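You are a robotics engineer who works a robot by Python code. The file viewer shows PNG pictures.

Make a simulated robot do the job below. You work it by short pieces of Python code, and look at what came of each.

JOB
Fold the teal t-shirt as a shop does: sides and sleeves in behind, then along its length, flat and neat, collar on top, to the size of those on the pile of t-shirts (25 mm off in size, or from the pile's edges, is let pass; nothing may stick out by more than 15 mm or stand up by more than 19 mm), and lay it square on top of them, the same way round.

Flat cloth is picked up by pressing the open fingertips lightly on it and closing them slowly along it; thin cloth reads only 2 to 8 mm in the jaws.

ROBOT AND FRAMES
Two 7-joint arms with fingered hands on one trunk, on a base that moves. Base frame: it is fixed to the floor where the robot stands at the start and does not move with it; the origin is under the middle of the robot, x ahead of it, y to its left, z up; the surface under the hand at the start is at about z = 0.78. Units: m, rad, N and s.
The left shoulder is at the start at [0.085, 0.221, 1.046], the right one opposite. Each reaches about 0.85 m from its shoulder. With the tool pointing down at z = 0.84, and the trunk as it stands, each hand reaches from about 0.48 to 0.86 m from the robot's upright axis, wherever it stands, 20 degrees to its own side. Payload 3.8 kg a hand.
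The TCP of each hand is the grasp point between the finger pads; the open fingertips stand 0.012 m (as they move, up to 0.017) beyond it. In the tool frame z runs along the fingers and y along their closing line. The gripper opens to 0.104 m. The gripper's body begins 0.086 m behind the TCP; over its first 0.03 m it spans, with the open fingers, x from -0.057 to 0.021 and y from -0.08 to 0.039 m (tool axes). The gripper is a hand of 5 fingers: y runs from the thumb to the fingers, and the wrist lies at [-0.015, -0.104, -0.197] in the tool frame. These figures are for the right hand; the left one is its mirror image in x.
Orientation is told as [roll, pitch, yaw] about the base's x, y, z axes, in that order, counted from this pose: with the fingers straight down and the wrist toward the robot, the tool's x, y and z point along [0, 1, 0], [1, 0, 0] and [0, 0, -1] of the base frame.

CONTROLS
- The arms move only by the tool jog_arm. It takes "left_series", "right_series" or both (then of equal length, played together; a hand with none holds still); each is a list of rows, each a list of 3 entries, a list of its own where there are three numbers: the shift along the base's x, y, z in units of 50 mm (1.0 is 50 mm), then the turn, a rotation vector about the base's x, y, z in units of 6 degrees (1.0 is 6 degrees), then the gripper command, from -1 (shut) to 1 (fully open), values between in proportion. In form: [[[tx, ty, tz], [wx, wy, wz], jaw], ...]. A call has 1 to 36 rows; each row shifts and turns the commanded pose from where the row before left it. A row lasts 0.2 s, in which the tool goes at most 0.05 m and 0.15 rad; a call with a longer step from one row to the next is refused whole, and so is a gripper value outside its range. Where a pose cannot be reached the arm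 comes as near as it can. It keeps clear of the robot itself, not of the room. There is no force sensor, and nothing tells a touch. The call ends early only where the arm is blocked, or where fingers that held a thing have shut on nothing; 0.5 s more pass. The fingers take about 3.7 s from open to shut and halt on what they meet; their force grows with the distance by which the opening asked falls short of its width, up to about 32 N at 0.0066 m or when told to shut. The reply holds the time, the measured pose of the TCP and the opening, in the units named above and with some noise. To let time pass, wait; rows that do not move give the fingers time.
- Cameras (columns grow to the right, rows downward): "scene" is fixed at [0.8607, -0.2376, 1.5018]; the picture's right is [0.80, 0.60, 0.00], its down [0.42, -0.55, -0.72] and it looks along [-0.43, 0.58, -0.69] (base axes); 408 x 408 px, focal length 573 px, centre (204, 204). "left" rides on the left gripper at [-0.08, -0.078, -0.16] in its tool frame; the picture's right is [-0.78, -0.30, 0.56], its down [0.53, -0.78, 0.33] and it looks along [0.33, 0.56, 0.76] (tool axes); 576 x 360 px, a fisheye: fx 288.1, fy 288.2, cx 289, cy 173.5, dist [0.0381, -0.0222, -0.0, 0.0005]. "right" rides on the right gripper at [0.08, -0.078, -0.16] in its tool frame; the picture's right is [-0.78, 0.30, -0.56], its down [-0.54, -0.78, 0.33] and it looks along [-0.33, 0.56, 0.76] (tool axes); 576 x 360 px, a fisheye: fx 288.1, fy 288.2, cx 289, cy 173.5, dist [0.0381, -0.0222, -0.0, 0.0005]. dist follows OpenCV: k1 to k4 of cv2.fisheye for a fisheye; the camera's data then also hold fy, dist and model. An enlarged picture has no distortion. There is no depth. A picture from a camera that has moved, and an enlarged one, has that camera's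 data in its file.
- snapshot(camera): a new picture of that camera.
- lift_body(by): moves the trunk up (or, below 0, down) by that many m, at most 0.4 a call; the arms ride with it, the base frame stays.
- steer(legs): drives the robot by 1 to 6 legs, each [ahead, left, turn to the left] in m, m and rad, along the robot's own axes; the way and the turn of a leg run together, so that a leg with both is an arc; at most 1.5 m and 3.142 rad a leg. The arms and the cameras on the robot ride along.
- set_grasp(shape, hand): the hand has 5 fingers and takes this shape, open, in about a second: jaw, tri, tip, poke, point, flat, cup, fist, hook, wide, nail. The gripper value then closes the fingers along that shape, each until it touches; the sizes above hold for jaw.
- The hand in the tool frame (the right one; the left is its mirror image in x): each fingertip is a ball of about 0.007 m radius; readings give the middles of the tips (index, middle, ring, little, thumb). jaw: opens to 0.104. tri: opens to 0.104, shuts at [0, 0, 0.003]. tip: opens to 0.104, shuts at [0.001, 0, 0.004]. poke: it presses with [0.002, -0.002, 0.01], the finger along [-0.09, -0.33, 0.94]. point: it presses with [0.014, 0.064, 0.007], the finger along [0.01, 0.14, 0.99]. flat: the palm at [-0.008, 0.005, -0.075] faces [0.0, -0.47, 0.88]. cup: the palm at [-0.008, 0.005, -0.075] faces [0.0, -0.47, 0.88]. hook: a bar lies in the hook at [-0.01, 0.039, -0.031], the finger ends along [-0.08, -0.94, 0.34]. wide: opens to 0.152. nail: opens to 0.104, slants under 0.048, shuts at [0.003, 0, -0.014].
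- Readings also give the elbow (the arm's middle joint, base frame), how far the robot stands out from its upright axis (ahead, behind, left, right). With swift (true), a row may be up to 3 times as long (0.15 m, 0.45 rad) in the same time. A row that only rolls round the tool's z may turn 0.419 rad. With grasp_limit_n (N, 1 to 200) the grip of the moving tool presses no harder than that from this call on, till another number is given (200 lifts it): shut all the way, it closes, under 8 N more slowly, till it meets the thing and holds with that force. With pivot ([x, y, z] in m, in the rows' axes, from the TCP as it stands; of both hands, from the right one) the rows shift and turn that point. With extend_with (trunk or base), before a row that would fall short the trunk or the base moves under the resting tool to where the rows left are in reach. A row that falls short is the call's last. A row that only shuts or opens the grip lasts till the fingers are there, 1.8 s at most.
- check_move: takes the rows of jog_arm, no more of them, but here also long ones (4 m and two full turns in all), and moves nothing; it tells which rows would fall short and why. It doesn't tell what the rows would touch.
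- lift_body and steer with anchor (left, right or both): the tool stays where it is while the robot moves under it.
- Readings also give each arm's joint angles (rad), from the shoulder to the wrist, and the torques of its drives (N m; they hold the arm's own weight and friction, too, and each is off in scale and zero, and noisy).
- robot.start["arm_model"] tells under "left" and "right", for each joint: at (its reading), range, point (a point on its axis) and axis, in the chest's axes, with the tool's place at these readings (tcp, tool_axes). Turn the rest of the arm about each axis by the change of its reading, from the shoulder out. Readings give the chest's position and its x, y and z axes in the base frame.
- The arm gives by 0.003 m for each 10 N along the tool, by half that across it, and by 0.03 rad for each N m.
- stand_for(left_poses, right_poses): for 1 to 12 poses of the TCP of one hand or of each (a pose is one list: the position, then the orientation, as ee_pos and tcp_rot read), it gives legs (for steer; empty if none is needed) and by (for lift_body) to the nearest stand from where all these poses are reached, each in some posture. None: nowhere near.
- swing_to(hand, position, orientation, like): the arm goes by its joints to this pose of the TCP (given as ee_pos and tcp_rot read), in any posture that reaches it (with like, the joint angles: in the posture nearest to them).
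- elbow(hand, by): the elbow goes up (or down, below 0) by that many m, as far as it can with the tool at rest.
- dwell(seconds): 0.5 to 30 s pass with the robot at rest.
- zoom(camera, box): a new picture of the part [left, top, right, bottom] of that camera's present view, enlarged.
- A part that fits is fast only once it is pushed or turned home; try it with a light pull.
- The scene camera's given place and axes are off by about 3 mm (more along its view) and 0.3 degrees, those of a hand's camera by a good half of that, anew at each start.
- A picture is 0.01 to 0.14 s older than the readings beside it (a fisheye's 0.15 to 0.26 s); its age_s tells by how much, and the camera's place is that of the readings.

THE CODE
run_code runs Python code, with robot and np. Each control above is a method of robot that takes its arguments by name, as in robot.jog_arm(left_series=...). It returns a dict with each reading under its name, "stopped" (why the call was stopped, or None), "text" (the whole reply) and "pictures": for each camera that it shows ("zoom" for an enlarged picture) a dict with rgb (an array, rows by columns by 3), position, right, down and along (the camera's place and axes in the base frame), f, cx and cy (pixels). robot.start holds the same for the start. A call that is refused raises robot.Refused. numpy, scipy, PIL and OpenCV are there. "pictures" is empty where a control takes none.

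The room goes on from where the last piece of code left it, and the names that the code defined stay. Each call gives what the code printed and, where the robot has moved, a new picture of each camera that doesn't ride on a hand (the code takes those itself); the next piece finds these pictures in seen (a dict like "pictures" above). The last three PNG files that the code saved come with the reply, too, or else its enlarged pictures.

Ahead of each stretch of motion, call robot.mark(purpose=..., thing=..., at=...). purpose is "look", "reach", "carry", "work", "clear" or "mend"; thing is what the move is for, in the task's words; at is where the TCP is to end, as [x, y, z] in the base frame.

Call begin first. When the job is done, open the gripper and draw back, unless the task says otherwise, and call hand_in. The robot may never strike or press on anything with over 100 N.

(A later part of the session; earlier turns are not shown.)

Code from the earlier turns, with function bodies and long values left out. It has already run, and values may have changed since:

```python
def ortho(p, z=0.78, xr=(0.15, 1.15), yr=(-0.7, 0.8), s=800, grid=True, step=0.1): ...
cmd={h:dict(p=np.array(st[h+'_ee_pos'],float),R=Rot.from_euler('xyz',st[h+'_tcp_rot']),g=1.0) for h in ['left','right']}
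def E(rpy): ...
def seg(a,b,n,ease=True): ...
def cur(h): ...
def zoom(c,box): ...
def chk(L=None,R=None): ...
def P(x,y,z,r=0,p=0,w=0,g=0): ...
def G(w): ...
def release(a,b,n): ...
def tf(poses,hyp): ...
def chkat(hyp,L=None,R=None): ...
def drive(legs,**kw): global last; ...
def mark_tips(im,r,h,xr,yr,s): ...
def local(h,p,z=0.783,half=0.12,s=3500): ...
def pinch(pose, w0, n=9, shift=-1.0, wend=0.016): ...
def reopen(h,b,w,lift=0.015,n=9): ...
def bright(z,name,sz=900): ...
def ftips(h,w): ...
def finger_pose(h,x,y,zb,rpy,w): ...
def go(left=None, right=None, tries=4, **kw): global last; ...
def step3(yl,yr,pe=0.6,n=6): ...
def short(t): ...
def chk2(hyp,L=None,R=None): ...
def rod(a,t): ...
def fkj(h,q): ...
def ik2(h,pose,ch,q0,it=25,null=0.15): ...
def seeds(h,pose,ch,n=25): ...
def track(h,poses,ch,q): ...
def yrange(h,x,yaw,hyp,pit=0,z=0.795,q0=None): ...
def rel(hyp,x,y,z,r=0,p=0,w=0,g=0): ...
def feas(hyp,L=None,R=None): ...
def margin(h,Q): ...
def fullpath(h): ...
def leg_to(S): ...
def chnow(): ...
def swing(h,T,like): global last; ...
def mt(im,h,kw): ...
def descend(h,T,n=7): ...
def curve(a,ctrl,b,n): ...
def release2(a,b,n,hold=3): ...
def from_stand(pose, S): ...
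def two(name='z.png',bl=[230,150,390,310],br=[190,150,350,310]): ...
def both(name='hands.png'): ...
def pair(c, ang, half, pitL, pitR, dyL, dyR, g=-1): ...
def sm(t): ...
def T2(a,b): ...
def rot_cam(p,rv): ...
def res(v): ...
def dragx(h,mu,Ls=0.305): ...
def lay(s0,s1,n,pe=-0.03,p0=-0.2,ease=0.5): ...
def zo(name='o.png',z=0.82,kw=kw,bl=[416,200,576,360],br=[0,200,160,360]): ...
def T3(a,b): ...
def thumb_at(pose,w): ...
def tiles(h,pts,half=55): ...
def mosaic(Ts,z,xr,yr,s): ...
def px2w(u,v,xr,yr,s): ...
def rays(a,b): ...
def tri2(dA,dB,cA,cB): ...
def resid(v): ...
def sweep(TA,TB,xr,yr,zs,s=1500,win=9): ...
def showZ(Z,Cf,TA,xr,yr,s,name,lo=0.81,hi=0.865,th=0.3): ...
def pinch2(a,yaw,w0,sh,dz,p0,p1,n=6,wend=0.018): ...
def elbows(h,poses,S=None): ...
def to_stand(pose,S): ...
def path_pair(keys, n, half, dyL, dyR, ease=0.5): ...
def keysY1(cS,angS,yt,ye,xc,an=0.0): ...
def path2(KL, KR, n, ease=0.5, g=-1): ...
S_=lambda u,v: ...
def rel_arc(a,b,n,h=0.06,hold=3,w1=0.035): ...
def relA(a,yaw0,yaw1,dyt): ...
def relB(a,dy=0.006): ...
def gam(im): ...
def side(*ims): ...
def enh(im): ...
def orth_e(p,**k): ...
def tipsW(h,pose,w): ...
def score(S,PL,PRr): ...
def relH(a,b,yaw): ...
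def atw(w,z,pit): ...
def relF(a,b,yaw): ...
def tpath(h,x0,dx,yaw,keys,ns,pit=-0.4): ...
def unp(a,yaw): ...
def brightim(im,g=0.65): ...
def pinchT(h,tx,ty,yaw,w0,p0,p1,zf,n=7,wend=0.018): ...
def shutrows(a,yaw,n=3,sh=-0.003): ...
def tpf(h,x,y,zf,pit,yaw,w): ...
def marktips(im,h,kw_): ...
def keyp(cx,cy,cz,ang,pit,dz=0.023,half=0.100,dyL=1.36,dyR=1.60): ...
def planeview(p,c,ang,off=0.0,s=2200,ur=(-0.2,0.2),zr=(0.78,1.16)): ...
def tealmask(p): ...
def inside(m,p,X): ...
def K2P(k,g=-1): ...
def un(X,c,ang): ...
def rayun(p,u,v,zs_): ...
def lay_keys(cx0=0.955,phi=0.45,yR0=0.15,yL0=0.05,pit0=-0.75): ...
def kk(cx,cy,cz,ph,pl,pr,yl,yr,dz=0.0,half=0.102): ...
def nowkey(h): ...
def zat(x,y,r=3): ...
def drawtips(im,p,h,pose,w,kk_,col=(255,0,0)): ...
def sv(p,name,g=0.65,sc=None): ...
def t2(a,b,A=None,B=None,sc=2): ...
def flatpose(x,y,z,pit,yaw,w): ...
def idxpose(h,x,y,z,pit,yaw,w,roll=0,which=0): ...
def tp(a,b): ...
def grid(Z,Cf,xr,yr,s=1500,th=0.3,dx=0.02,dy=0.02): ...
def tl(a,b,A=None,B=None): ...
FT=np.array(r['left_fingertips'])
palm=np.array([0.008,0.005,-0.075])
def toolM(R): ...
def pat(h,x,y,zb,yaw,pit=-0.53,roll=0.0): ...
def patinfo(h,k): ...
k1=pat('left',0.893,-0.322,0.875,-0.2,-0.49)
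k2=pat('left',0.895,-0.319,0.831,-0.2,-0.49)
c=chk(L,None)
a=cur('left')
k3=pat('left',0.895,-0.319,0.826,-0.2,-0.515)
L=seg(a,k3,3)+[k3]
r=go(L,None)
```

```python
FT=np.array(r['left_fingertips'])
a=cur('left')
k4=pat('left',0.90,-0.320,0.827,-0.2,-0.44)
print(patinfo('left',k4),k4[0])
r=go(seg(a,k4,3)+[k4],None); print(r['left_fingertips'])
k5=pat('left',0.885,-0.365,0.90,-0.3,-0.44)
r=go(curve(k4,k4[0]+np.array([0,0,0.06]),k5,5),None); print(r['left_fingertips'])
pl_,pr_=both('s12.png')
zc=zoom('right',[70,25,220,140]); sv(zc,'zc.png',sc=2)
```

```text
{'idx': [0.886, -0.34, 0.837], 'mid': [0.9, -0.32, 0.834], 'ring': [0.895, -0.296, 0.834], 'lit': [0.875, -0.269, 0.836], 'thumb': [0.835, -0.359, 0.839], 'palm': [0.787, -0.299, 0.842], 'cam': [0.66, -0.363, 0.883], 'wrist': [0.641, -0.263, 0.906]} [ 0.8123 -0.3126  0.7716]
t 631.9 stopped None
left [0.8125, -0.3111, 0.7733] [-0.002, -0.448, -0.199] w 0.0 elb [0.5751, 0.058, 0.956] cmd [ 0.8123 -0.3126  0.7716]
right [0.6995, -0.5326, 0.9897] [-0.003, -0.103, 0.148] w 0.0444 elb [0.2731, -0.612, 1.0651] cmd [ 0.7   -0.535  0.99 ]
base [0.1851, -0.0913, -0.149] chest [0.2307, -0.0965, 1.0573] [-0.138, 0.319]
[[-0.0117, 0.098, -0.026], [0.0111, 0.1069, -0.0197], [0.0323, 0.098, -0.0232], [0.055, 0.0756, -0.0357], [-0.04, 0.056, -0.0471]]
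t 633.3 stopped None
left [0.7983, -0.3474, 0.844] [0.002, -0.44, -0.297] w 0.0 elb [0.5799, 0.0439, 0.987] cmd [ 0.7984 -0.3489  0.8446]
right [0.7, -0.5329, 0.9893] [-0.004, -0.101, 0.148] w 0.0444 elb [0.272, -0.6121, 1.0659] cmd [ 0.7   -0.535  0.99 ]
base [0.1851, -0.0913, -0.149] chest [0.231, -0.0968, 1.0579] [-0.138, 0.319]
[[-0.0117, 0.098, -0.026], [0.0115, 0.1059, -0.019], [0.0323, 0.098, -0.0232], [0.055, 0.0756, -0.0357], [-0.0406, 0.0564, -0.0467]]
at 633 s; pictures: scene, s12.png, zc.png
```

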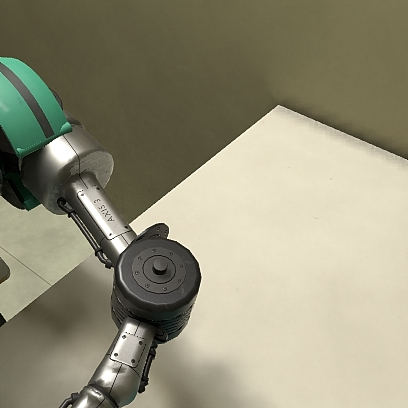

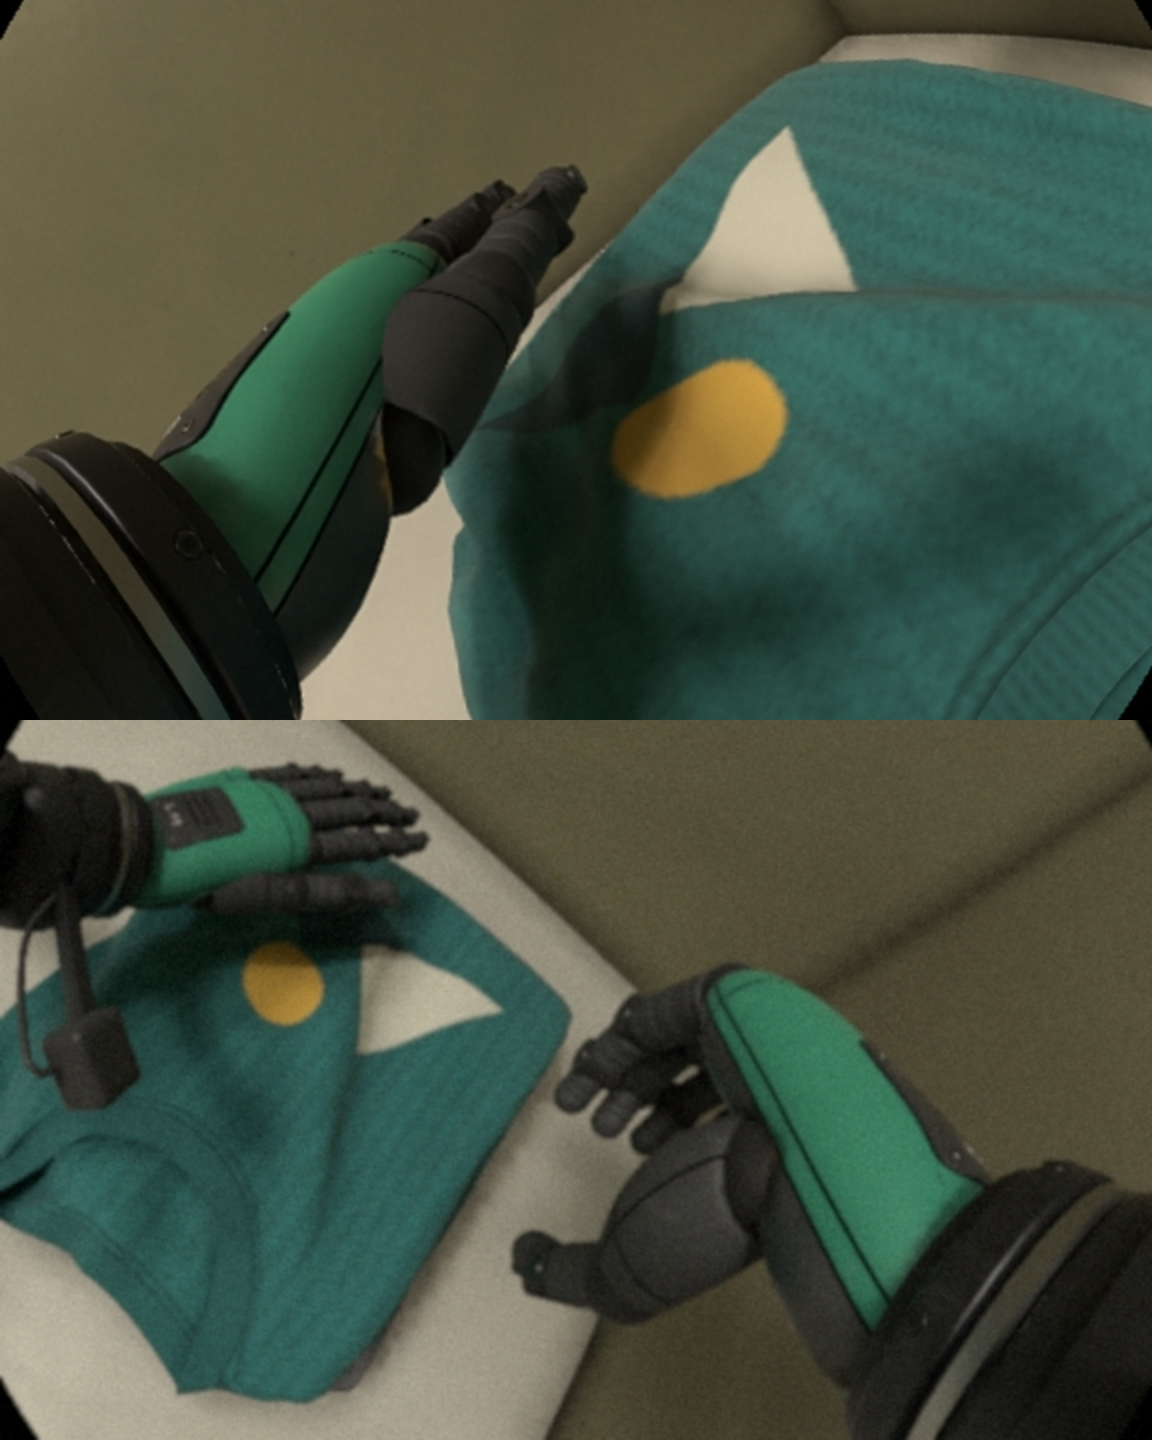

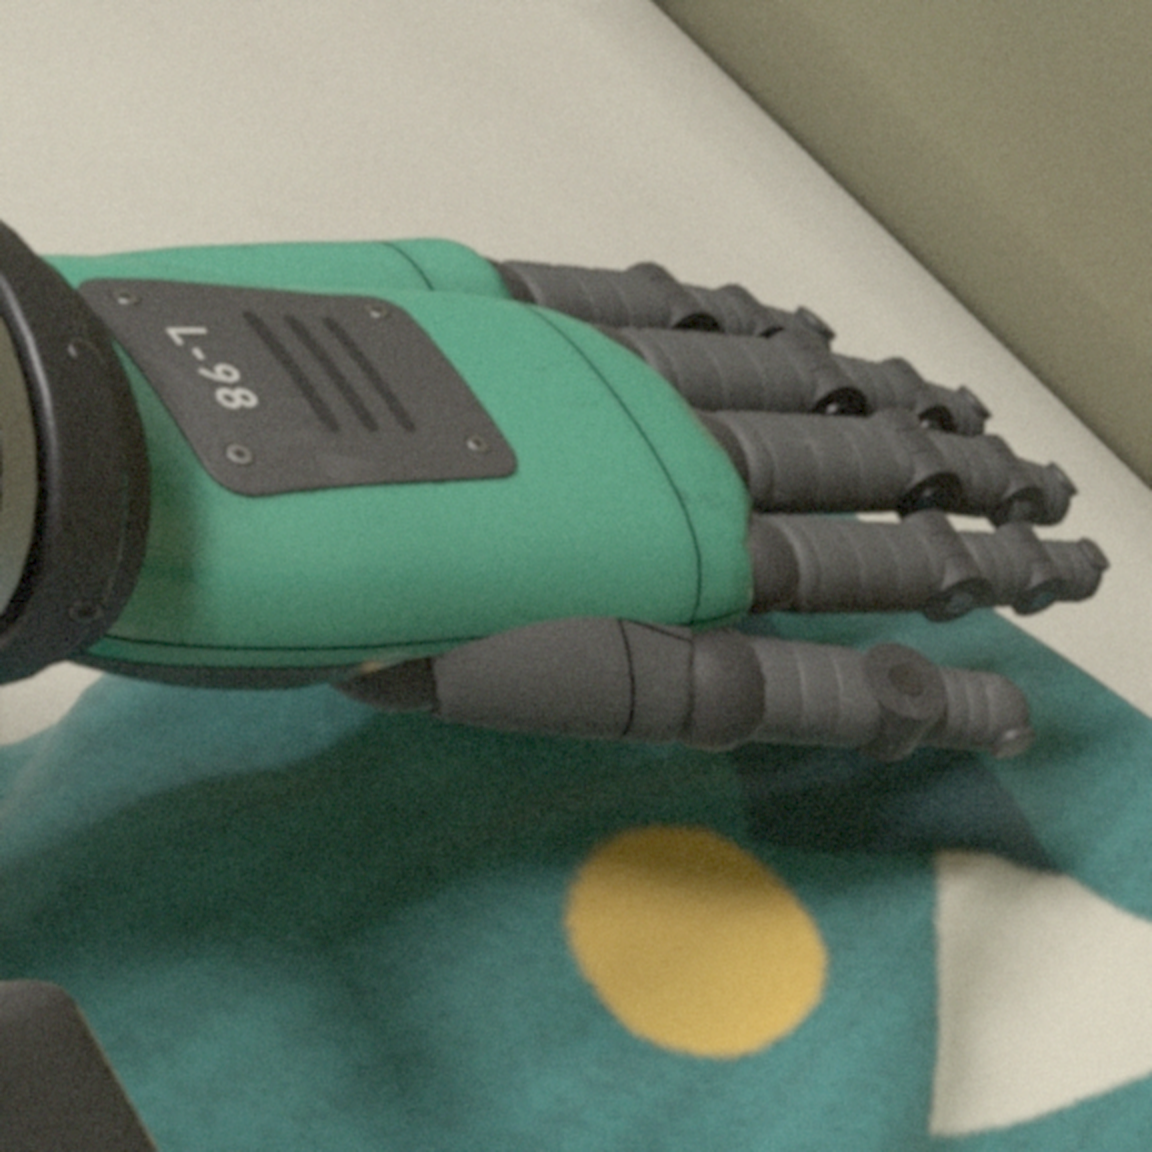

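```python
spots=[(0.91,-0.385,-0.3),(0.92,-0.455,-0.4),(0.915,-0.52,-0.4),(0.81,-0.525,-0.45),(0.81,-0.45,-0.4),(0.80,-0.38,-0.3),(0.79,-0.315,-0.2),(0.69,-0.325,-0.35),(0.70,-0.41,-0.5),(0.71,-0.51,-0.55)]
def patrows(a,spots,zb=0.8265,pit=-0.445,up=0.042):
    rows=[]
    for (x,y,yaw) in spots:
        dn=pat('left',x,y,zb,yaw,pit); hi=pat('left',x,y,zb+up,yaw,pit)
        a_hi=(a[0].copy(),a[1],1); a_hi[0][2]=max(a[0][2],hi[0][2])
        if a_hi[0][2]-a[0][2]>0.005: rows+=seg(a,a_hi,2,ease=False)
        n=max(2,int(np.ceil(np.linalg.norm(hi[0]-a_hi[0])/0.04)),int(np.ceil((hi[1]*a_hi[1].inv()).magnitude()/0.12)))
        rows+=seg(a_hi,hi,n,ease=False)+seg(hi,dn,3)+[dn]
        a=dn
    return rows
aR=cur('right'); kR=P(0.64,-0.55,1.10,0,-0.05,0.15,G(0.045))
print(elbows('right',[kR]))
a=cur('left')
L=patrows(a,spots[:3]); R=seg(aR,kR,6); R+= [kR]*(len(L)-len(R))
print(len(L),chk(L,R))
print(elbows('left',[pat('left',x,y,0.8265,w,-0.445) for x,y,w in spots]))
for x,y,w in spots: print(patinfo('left',pat('left',x,y,0.8265,w,-0.445))['wrist'],patinfo('left',pat('left',x,y,0.8265,w,-0.445))['cam'])
```

```text
[([0.27, -0.61, 1.09], np.float64(0.0))]
22 left hand would fall short: row 17, 18, 19, 20, 21 (row 17: joint 2 at its end (1 is at the shoulder); short by 0.024 m and 0.0 rad; no clear posture reaches the last pose from here; it does with the base 0.071 m ahead and -0.071 to the left; with extend_with the robot looks for a place from which the rows are in reach)
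[([0.56, 0.01, 0.96], np.float64(0.0)), ([0.53, -0.05, 0.97], np.float64(0.007)), ([0.52, -0.05, 0.95], np.float64(0.148)), ([0.5, -0.05, 0.9], np.float64(0.175)), ([0.53, -0.02, 0.91], np.float64(0.0)), ([0.54, 0.03, 0.9], np.float64(0.0)), ([0.54, 0.07, 0.89], np.float64(0.0)), ([0.53, 0.09, 0.87], np.float64(0.0)), ([0.53, 0.04, 0.88], np.float64(0.0)), ([0.51, -0.04, 0.91], np.float64(0.0))]
[0.657, -0.302, 0.904] [0.667, -0.404, 0.882]
[0.677, -0.347, 0.904] [0.676, -0.45, 0.882]
[0.672, -0.412, 0.904] [0.671, -0.515, 0.882]
[0.573, -0.405, 0.904] [0.567, -0.508, 0.882]
[0.567, -0.342, 0.904] [0.566, -0.445, 0.882]
[0.547, -0.297, 0.904] [0.557, -0.399, 0.882]
[0.53, -0.257, 0.904] [0.55, -0.358, 0.882]
[0.442, -0.229, 0.904] [0.446, -0.332, 0.882]
[0.469, -0.278, 0.904] [0.458, -0.381, 0.882]
[0.486, -0.367, 0.904] [0.47, -0.469, 0.882]
at 633 s; pictures: scene
```

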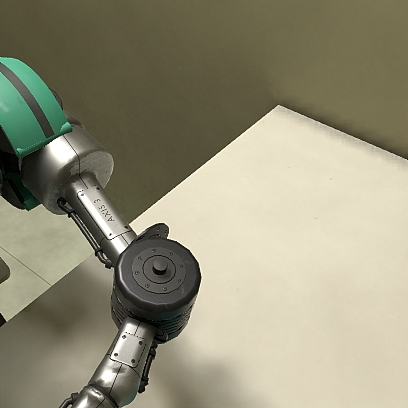

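```python
def patrows(h,a,spots,up=0.04):
    rows=[]
    for (x,y,yaw,pit,zb) in spots:
        dn=pat(h,x,y,zb,yaw,pit); hi=pat(h,x,y,zb+up,yaw,pit)
        a_hi=(a[0].copy(),a[1],1); a_hi[0][2]=max(a[0][2],min(hi[0][2],a[0][2]+up))
        if a_hi[0][2]-a[0][2]>0.005: rows+=seg(a,a_hi,2,ease=False)
        n=max(2,int(np.ceil(np.linalg.norm(hi[0]-a_hi[0])/0.04)),int(np.ceil((hi[1]*a_hi[1].inv()).magnitude()/0.12)))
        rows+=seg(a_hi,hi,n,ease=False)+seg(hi,dn,3)+[dn]
        a=dn
    return rows
SL=[(0.915,-0.385,-0.3,-0.445,0.8265),(0.81,-0.385,-0.25,-0.43,0.8255),(0.80,-0.318,-0.15,-0.43,0.8265),(0.725,-0.318,-0.1,-0.36,0.827)]
a=cur('left'); L=patrows('left',a,SL)
print(len(L),chk(L,None))
print(elbows('left',[pat('left',x,y,zb,w,p) for x,y,w,p,zb in SL]))
SR=[(0.93,-0.51,0.0,-0.445,0.8265),(0.93,-0.445,0.1,-0.445,0.8265),(0.82,-0.45,0.05,-0.43,0.8255),(0.82,-0.512,0.0,-0.43,0.8265),(0.735,-0.51,0.0,-0.38,0.8265)]
print(elbows('right',[pat('right',x,y,zb,w,p) for x,y,w,p,zb in SR]))
for s_ in SR: print(patinfo('right',pat('right',s_[0],s_[1],s_[4],s_[2],s_[3])))
```

```text
31 every row is in reach
[([0.56, 0.01, 0.96], np.float64(0.0)), ([0.56, 0.01, 0.95], np.float64(0.0)), ([0.57, 0.05, 0.94], np.float64(0.0)), ([0.56, 0.03, 0.93], np.float64(0.0))]
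[([0.35, -0.58, 0.99], np.float64(0.0)), ([0.36, -0.58, 0.99], np.float64(0.0)), ([0.27, -0.61, 1.0], np.float64(0.0)), ([0.26, -0.61, 1.01], np.float64(0.0)), ([0.19, -0.61, 1.06], np.float64(0.0))]
{'idx': [0.92, -0.488, 0.836], 'mid': [0.93, -0.51, 0.834], 'ring': [0.921, -0.532, 0.834], 'lit': [0.896, -0.555, 0.835], 'thumb': [0.874, -0.459, 0.838], 'palm': [0.815, -0.508, 0.841], 'cam': [0.704, -0.42, 0.882], 'wrist': [0.664, -0.515, 0.904]}
{'idx': [0.918, -0.424, 0.836], 'mid': [0.93, -0.445, 0.834], 'ring': [0.923, -0.468, 0.834], 'lit': [0.9, -0.493, 0.835], 'thumb': [0.869, -0.4, 0.838], 'palm': [0.815, -0.454, 0.841], 'cam': [0.696, -0.378, 0.882], 'wrist': [0.666, -0.476, 0.904]}
{'idx': [0.809, -0.429, 0.835], 'mid': [0.82, -0.45, 0.832], 'ring': [0.812, -0.473, 0.833], 'lit': [0.788, -0.496, 0.835], 'thumb': [0.762, -0.402, 0.838], 'palm': [0.705, -0.454, 0.841], 'cam': [0.59, -0.371, 0.884], 'wrist': [0.556, -0.468, 0.907]}
{'idx': [0.81, -0.49, 0.836], 'mid': [0.82, -0.512, 0.834], 'ring': [0.811, -0.534, 0.834], 'lit': [0.786, -0.557, 0.836], 'thumb': [0.764, -0.461, 0.839], 'palm': [0.705, -0.51, 0.842], 'cam': [0.594, -0.422, 0.885], 'wrist': [0.555, -0.517, 0.908]}
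{'idx': [0.725, -0.488, 0.837], 'mid': [0.735, -0.51, 0.834], 'ring': [0.726, -0.532, 0.834], 'lit': [0.701, -0.555, 0.838], 'thumb': [0.679, -0.459, 0.842], 'palm': [0.621, -0.508, 0.848], 'cam': [0.512, -0.42, 0.896], 'wrist': [0.474, -0.515, 0.921]}
at 633 s; pictures: scene
```

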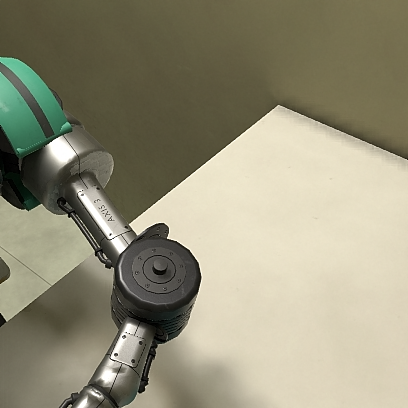

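```python
robot.mark(purpose='work',thing="teal t-shirt: pat the left half flat",at=[0.645,-0.32,0.78])
r=go(L,None); print(r['left_joint torques'])
a=cur('left')
kup=(a[0]+np.array([0,0,0.06]),a[1],1)
kobs=P(0.76,-0.14,0.90,0,-0.3,-0.8,1)
L2=seg(a,kup,3,ease=False)+seg(kup,kobs,8)
c=chk(L2,None); print(c)
if 'every row' in c:
    robot.mark(purpose='clear',thing="teal t-shirt: make room for the right hand",at=[0.76,-0.14,0.90])
    r=go(L2,None)
    pl_,pr_=both('s13.png')
```

```text
t 639.9 stopped None
left [0.6321, -0.3176, 0.7791] [-0.004, -0.368, -0.103] w 0.0 elb [0.5532, 0.033, 0.9202] cmd [ 0.6323 -0.3189  0.7788]
right [0.6998, -0.5328, 0.9893] [-0.004, -0.101, 0.148] w 0.0444 elb [0.272, -0.6121, 1.0659] cmd [ 0.7   -0.535  0.99 ]
base [0.1851, -0.0913, -0.149] chest [0.2308, -0.0967, 1.0576] [-0.138, 0.319]
[9.88, -3.03, 5.38, 3.11, -0.49, -0.01, 0.01]
every row is in reach
t 642.5 stopped None
left [0.7604, -0.1381, 0.899] [0.003, -0.303, -0.803] w 0.0 elb [0.537, 0.2871, 1.0061] cmd [ 0.76 -0.14  0.9 ]
right [0.7, -0.5327, 0.9893] [-0.004, -0.101, 0.148] w 0.0444 elb [0.272, -0.6121, 1.0659] cmd [ 0.7   -0.535  0.99 ]
base [0.1851, -0.0913, -0.149] chest [0.231, -0.0965, 1.058] [-0.138, 0.319]
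at 643 s; pictures: scene, s13.png
```

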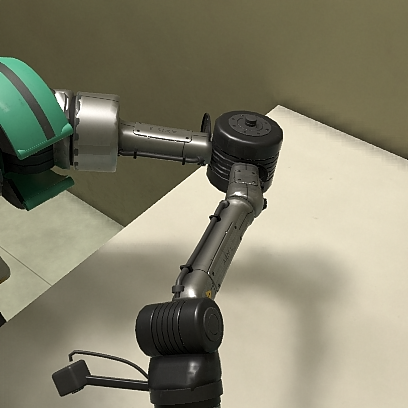

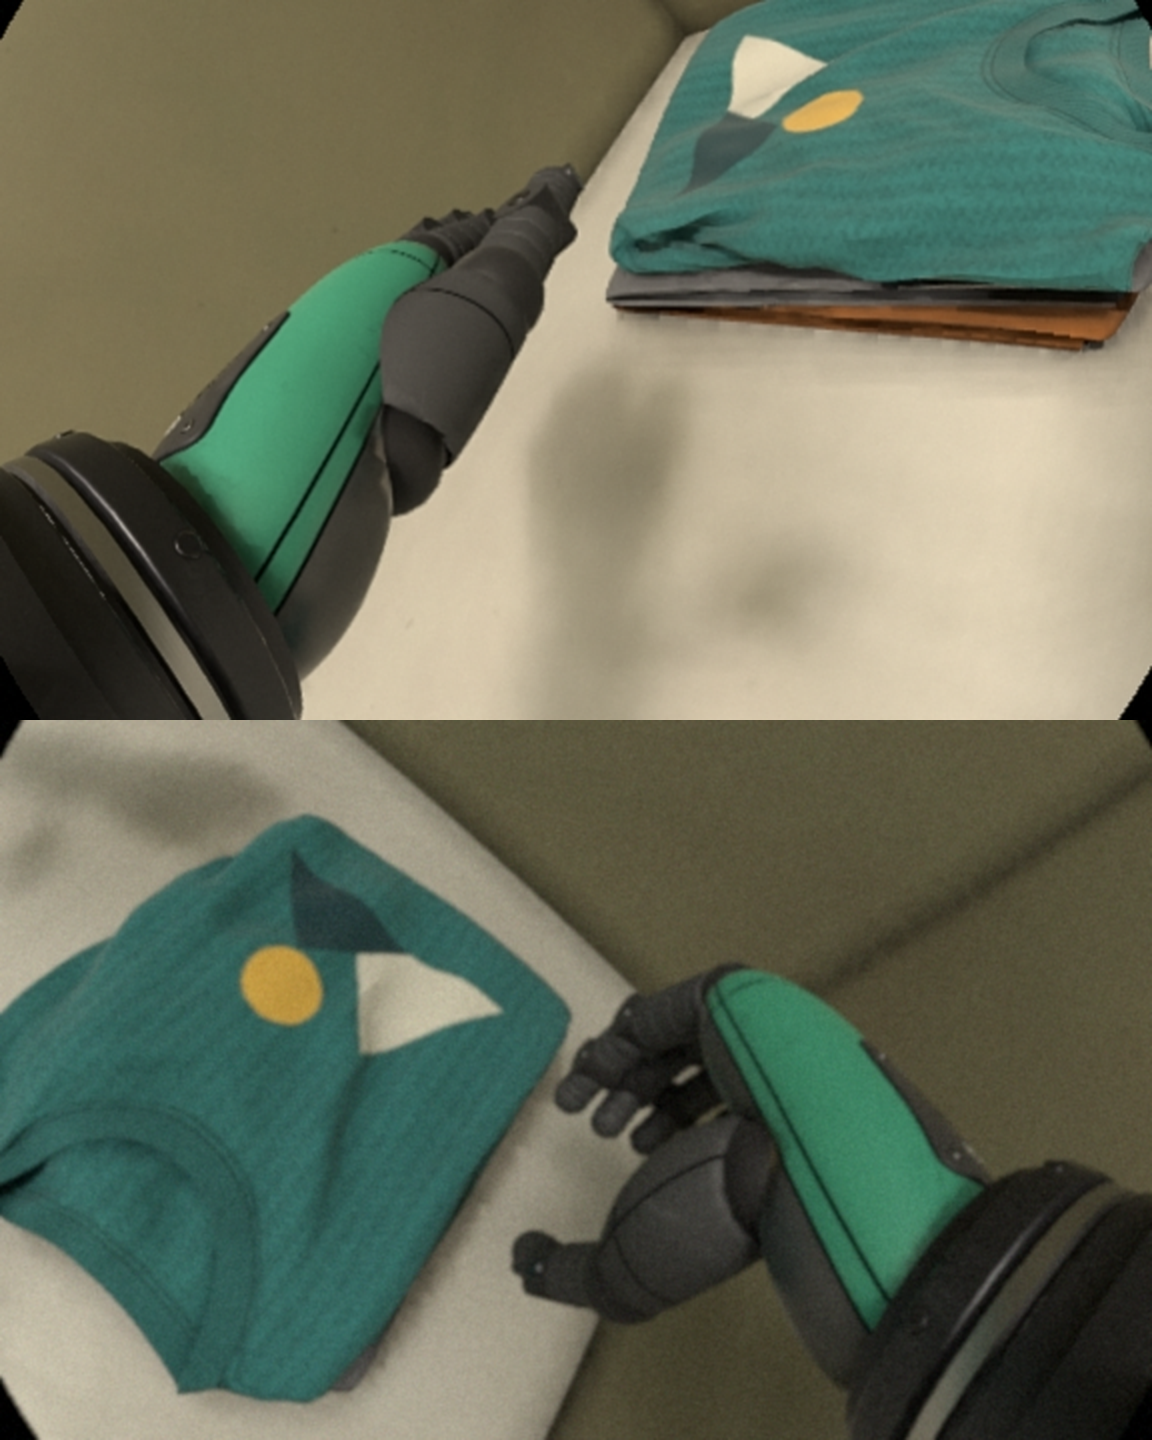

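```python
robot.mark(purpose='work',thing="teal t-shirt: pat the right half flat",at=[0.845,-0.52,0.772])
r=robot.set_grasp(shape='flat',hand='right'); cmd['right']['g']=1
a=cur('right'); a=(a[0],a[1],1)
x,y,w,p_,zb=SR[0]
hi=pat('right',x,y,zb+0.045,w,p_); dn=pat('right',x,y,zb,w,p_)
R=curve(a,[0.83,-0.52,0.93],hi,9)+seg(hi,dn,4)+[dn]
c=chk(None,R); print(c)
if 'every row' in c:
    r=go(None,R); print(r['right_fingertips'],r['right_joint torques'])
    R=patrows('right',cur('right'),SR[1:]); print(len(R),chk(None,R))
```

```text
every row is in reach
t 646.8 stopped None
left [0.76, -0.1383, 0.8986] [0.002, -0.302, -0.799] w 0.0 elb [0.537, 0.2871, 1.0061] cmd [ 0.76 -0.14  0.9 ]
right [0.8429, -0.4977, 0.7717] [0.004, -0.451, 0.0] w 0.0 elb [0.353, -0.5842, 0.9901] cmd [ 0.8429 -0.4998  0.7707]
base [0.1851, -0.0913, -0.149] chest [0.2304, -0.0965, 1.0585] [-0.138, 0.319]
[[0.0119, 0.0965, -0.0253], [-0.0111, 0.1061, -0.0202], [-0.033, 0.0983, -0.024], [-0.0548, 0.0751, -0.0357], [0.0405, 0.0573, -0.0472]] [13.57, 2.49, 7.53, 2.04, -0.13, 0.19, -0.04]
34 every row is in reach
at 647 s; pictures: scene
```

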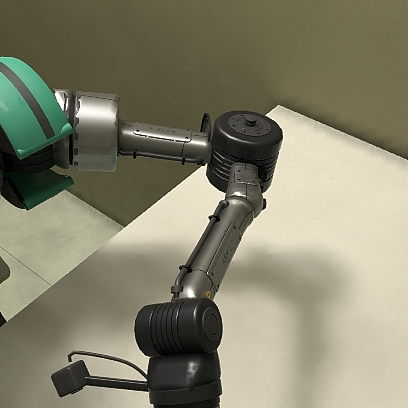

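```python
SR2=[(x,y,w,p_,zb-0.001) for x,y,w,p_,zb in SR[1:]]
R=patrows('right',cur('right'),SR2)
c=chk(None,R); print(c)
if 'every row' in c:
    r=go(None,R)
    a=cur('right'); kup=(a[0]+np.array([0,0,0.06]),a[1],1)
    kobs=P(0.68,-0.545,0.97,0,-0.1,0.15,1)
    R2=seg(a,kup,3,ease=False)+seg(kup,kobs,7)
    c=chk(None,R2); print(c, elbows('right',[kobs]))
    if 'every row' in c:
        robot.mark(purpose='clear',thing="teal t-shirt: hand off",at=[0.68,-0.545,0.97])
        r=go(None,R2)
        pl_,pr_=both('s14.png')
        za=zoom('left',[290,0,576,200]); sv(za,'za.png',sc=2)
```

```text
every row is in reach
t 654.4 stopped None
left [0.76, -0.1381, 0.8991] [0.003, -0.304, -0.799] w 0.0 elb [0.537, 0.2871, 1.0061] cmd [ 0.76 -0.14  0.9 ]
right [0.644, -0.4978, 0.7763] [-0.004, -0.386, 0.0] w 0.096 elb [0.1881, -0.6109, 1.0509] cmd [ 0.644  -0.4998  0.7755]
base [0.1851, -0.0913, -0.149] chest [0.2307, -0.0968, 1.0573] [-0.138, 0.319]
every row is in reach [([0.27, -0.61, 1.0], np.float64(0.0))]
t 656.8 stopped None
left [0.7603, -0.1382, 0.8989] [0.003, -0.302, -0.799] w 0.0 elb [0.5371, 0.2869, 1.0049] cmd [ 0.76 -0.14  0.9 ]
right [0.6805, -0.5433, 0.9691] [0.0, -0.099, 0.15] w 0.096 elb [0.2511, -0.614, 1.0481] cmd [ 0.68  -0.545  0.97 ]
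base [0.1851, -0.0913, -0.149] chest [0.2312, -0.0968, 1.0568] [-0.138, 0.319]
at 657 s; pictures: scene, s14.png, za.png
```

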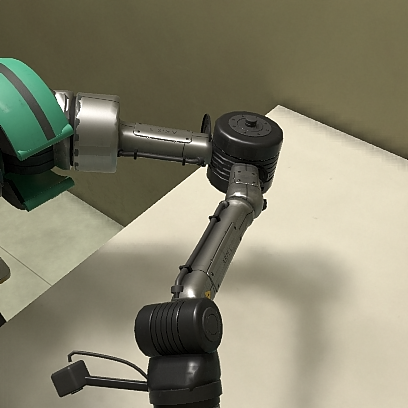

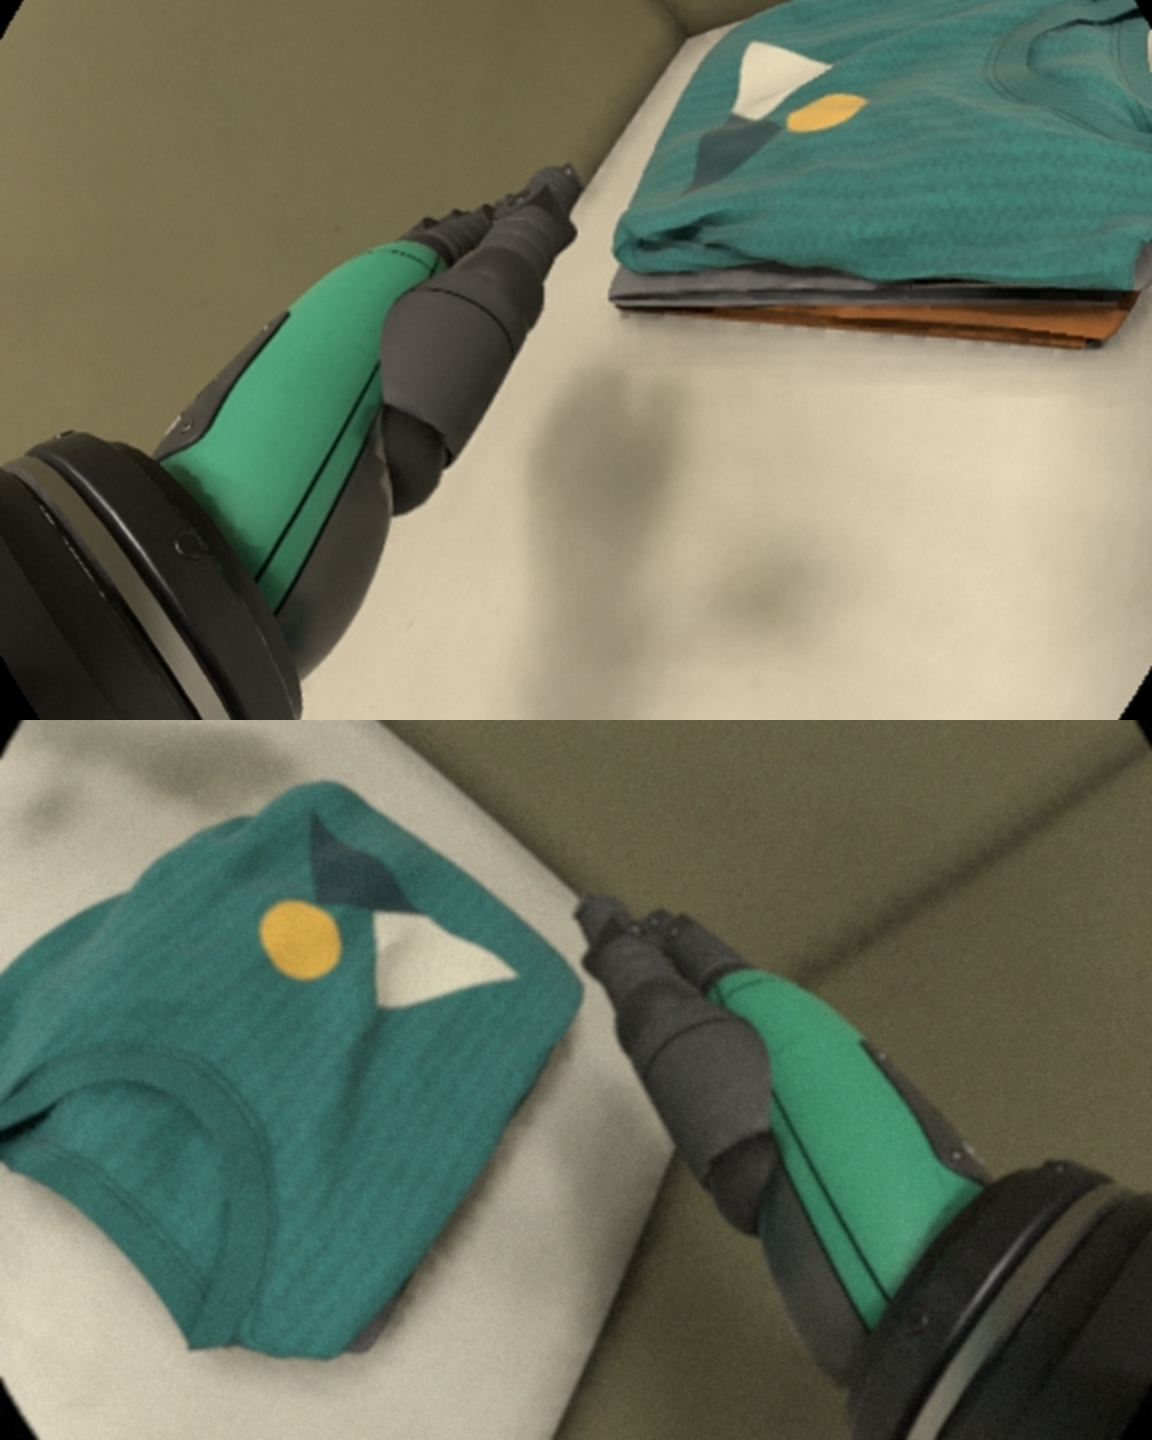

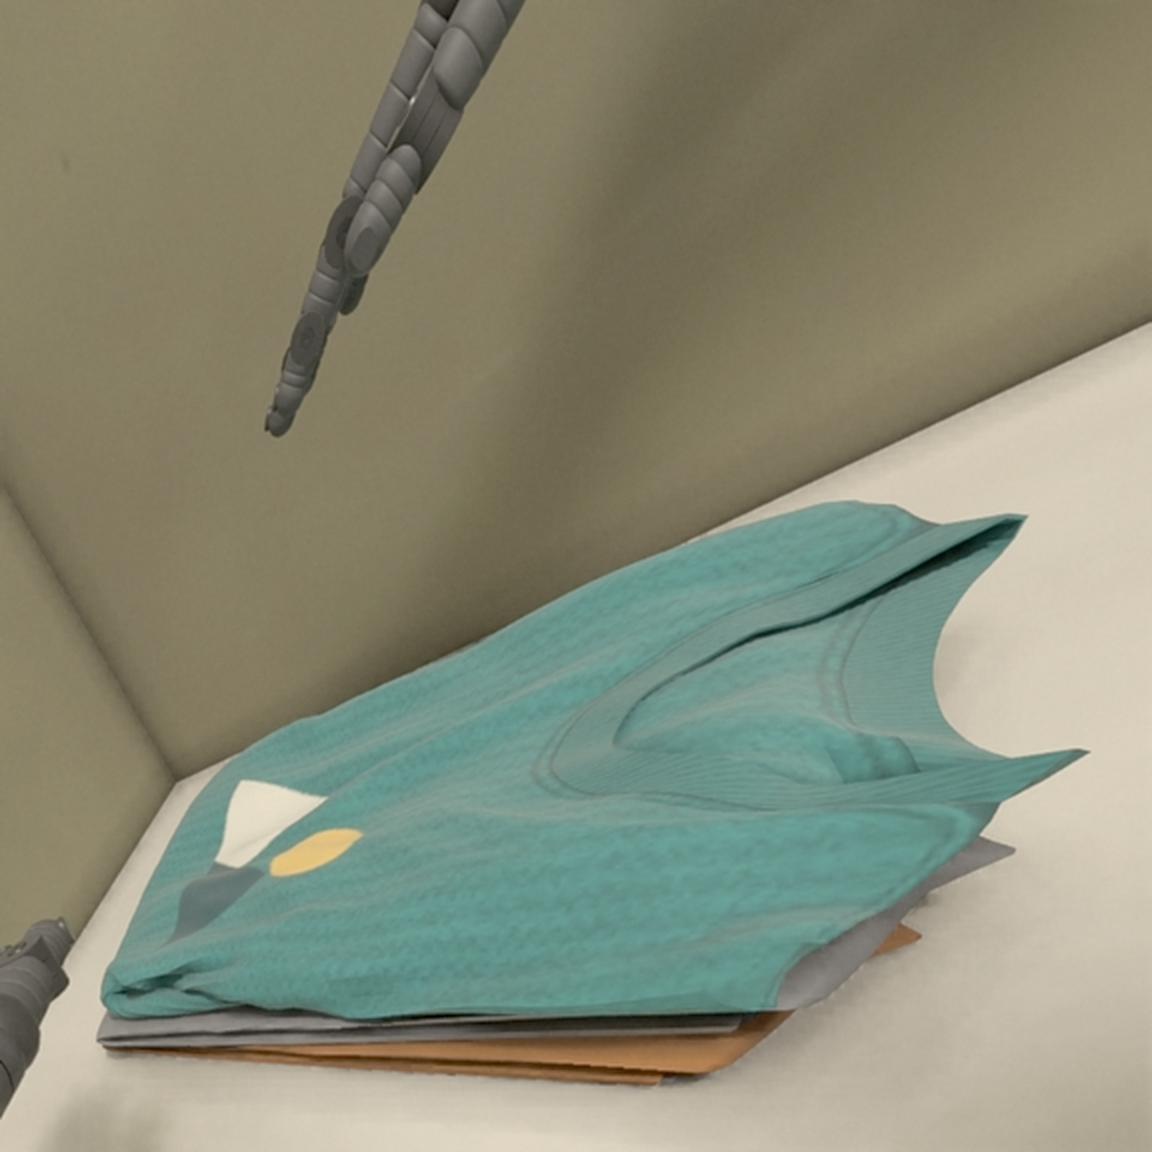

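```python
za=zoom('left',[300,0,460,150]); sv(za,'za.png',sc=2)
zc=zoom('right',[100,20,300,200]); sv(zc,'zc.png',sc=2)
im=ortho(pr_,z=0.836,xr=(0.54,1.0),yr=(-0.6,-0.2),s=2400,step=0.05); im=brightim(im,0.6); im.save('o2.png')
```

```text
at 657 s; pictures: za.png, zc.png, o2.png
```

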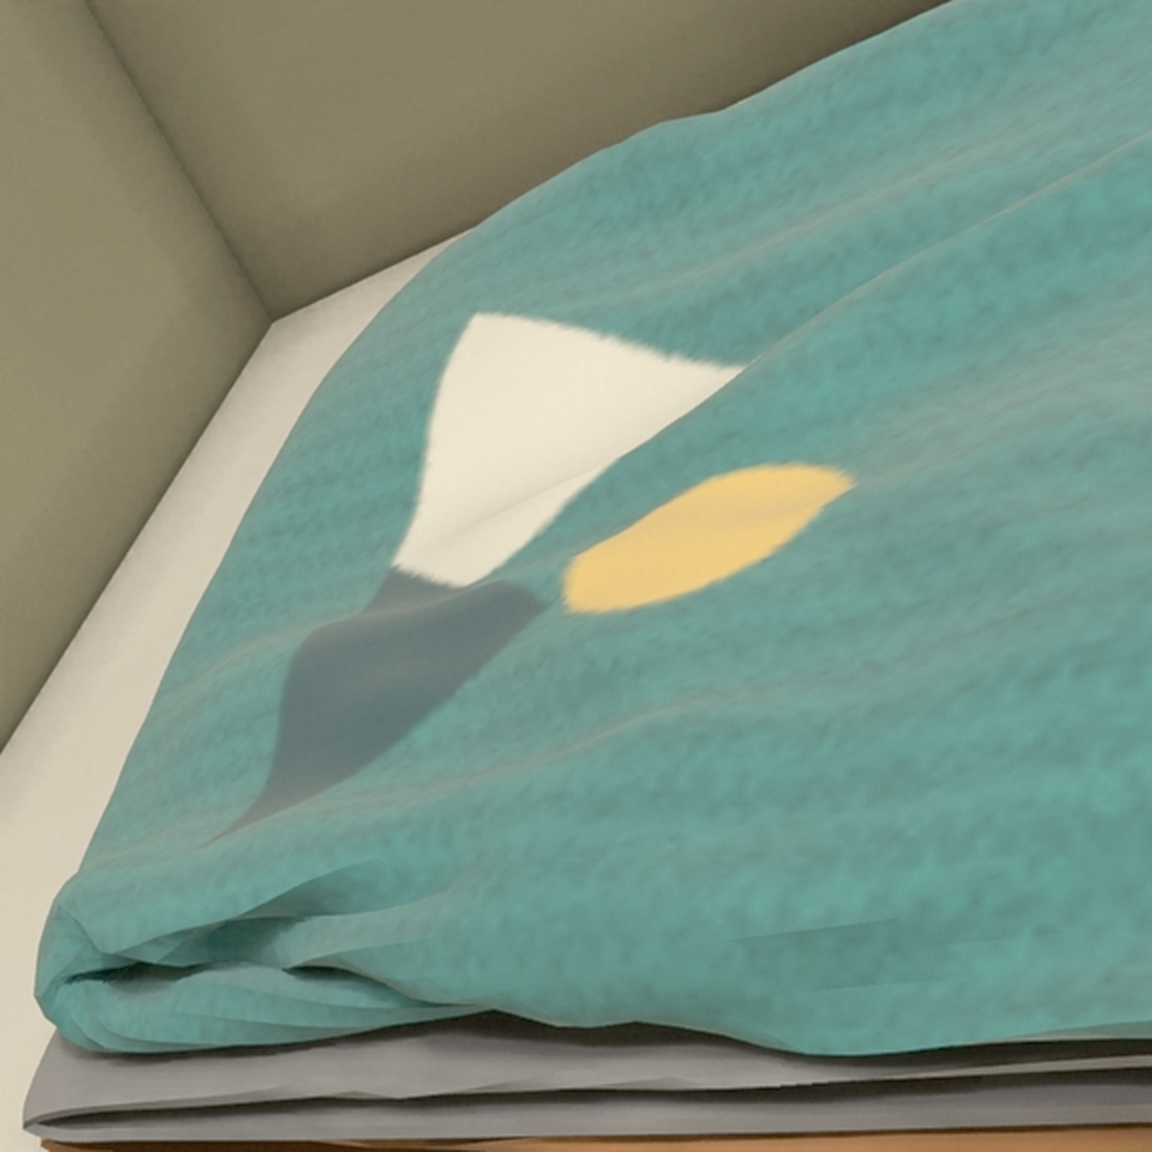

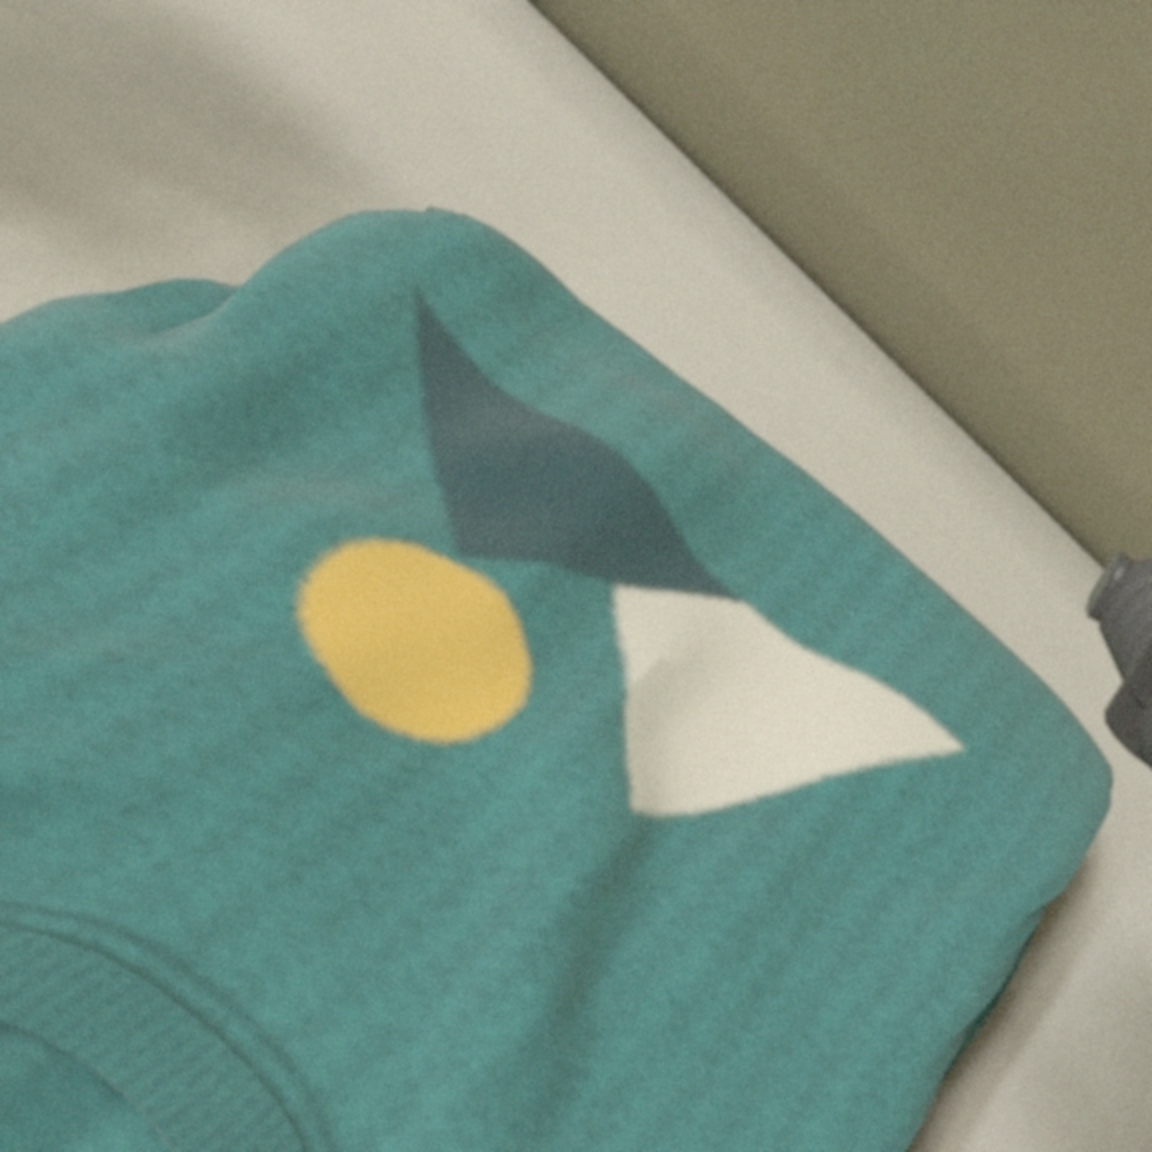

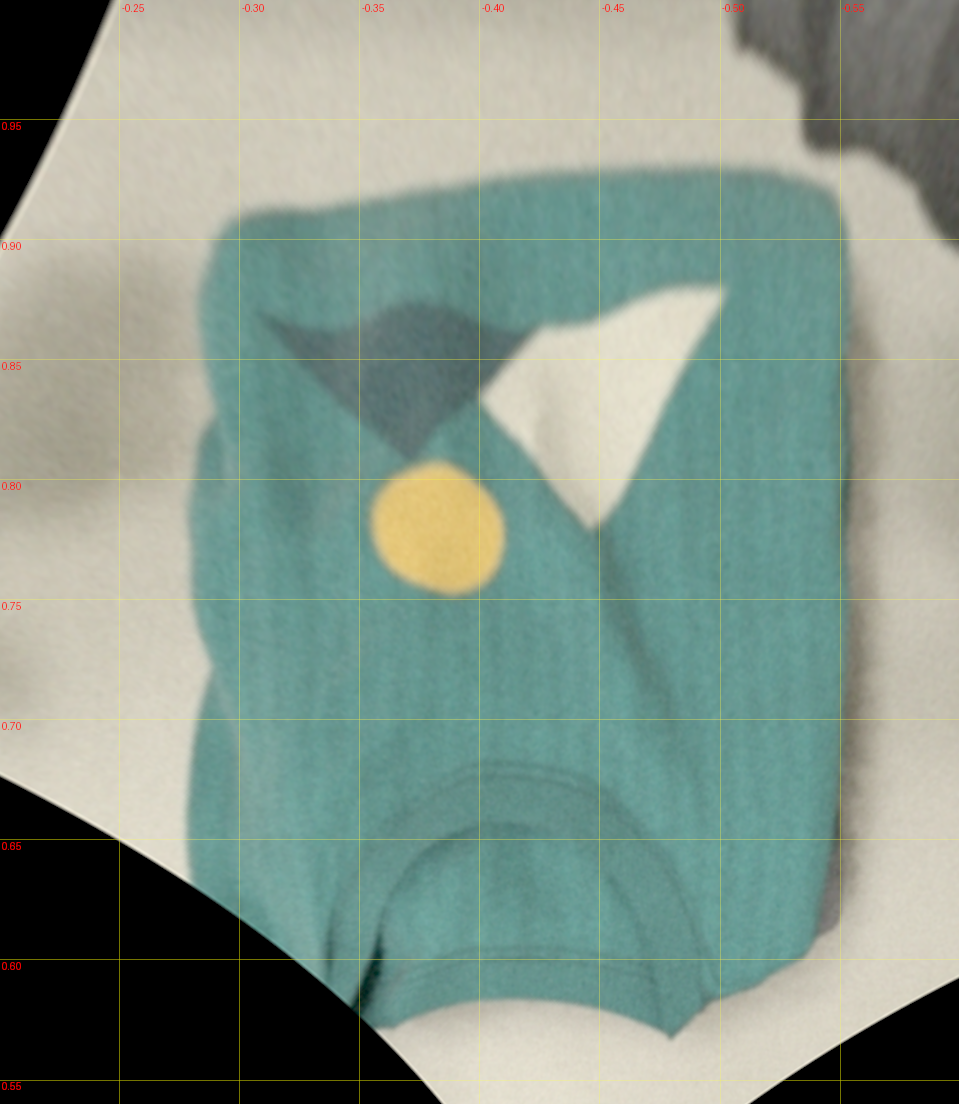

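```python
for nm,a,b in [('white apex',(965,747),(475,314)),('white/blue',(742,599),(392,567)),('white left',(612,585),(465,586)),('blue top',(460,556),(550,604)),('blue left',(415,285),(200,850)),('sun',(415,640),(700,540)),('corner',(430,208),(62,905))]:
    print(nm,t2(a,b,zc,za))
zt=zoom('left',[470,0,576,130]); sv(zt,'zt.png',sc=2)
zu=zoom('right',[0,150,170,330]); sv(zu,'zu.png',sc=2)
```

```text
white apex (array([ 0.8614, -0.5018,  0.8482]), [0.0036, 0.0036])
white/blue (array([ 0.8617, -0.4249,  0.8327]), [0.0033, 0.0033])
white left (array([ 0.829 , -0.4008,  0.837 ]), [0.0027, 0.0027])
blue top (array([ 0.7966, -0.3758,  0.8438]), [0.0031, 0.0031])
blue left (array([ 0.8542, -0.3147,  0.8484]), [0.0024, 0.0024])
sun (array([ 0.7696, -0.3853,  0.8421]), [0.0031, 0.0031])
corner (array([ 0.881 , -0.2982,  0.852 ]), [0.0004, 0.0004])
at 657 s; pictures: zt.png, zu.png
```

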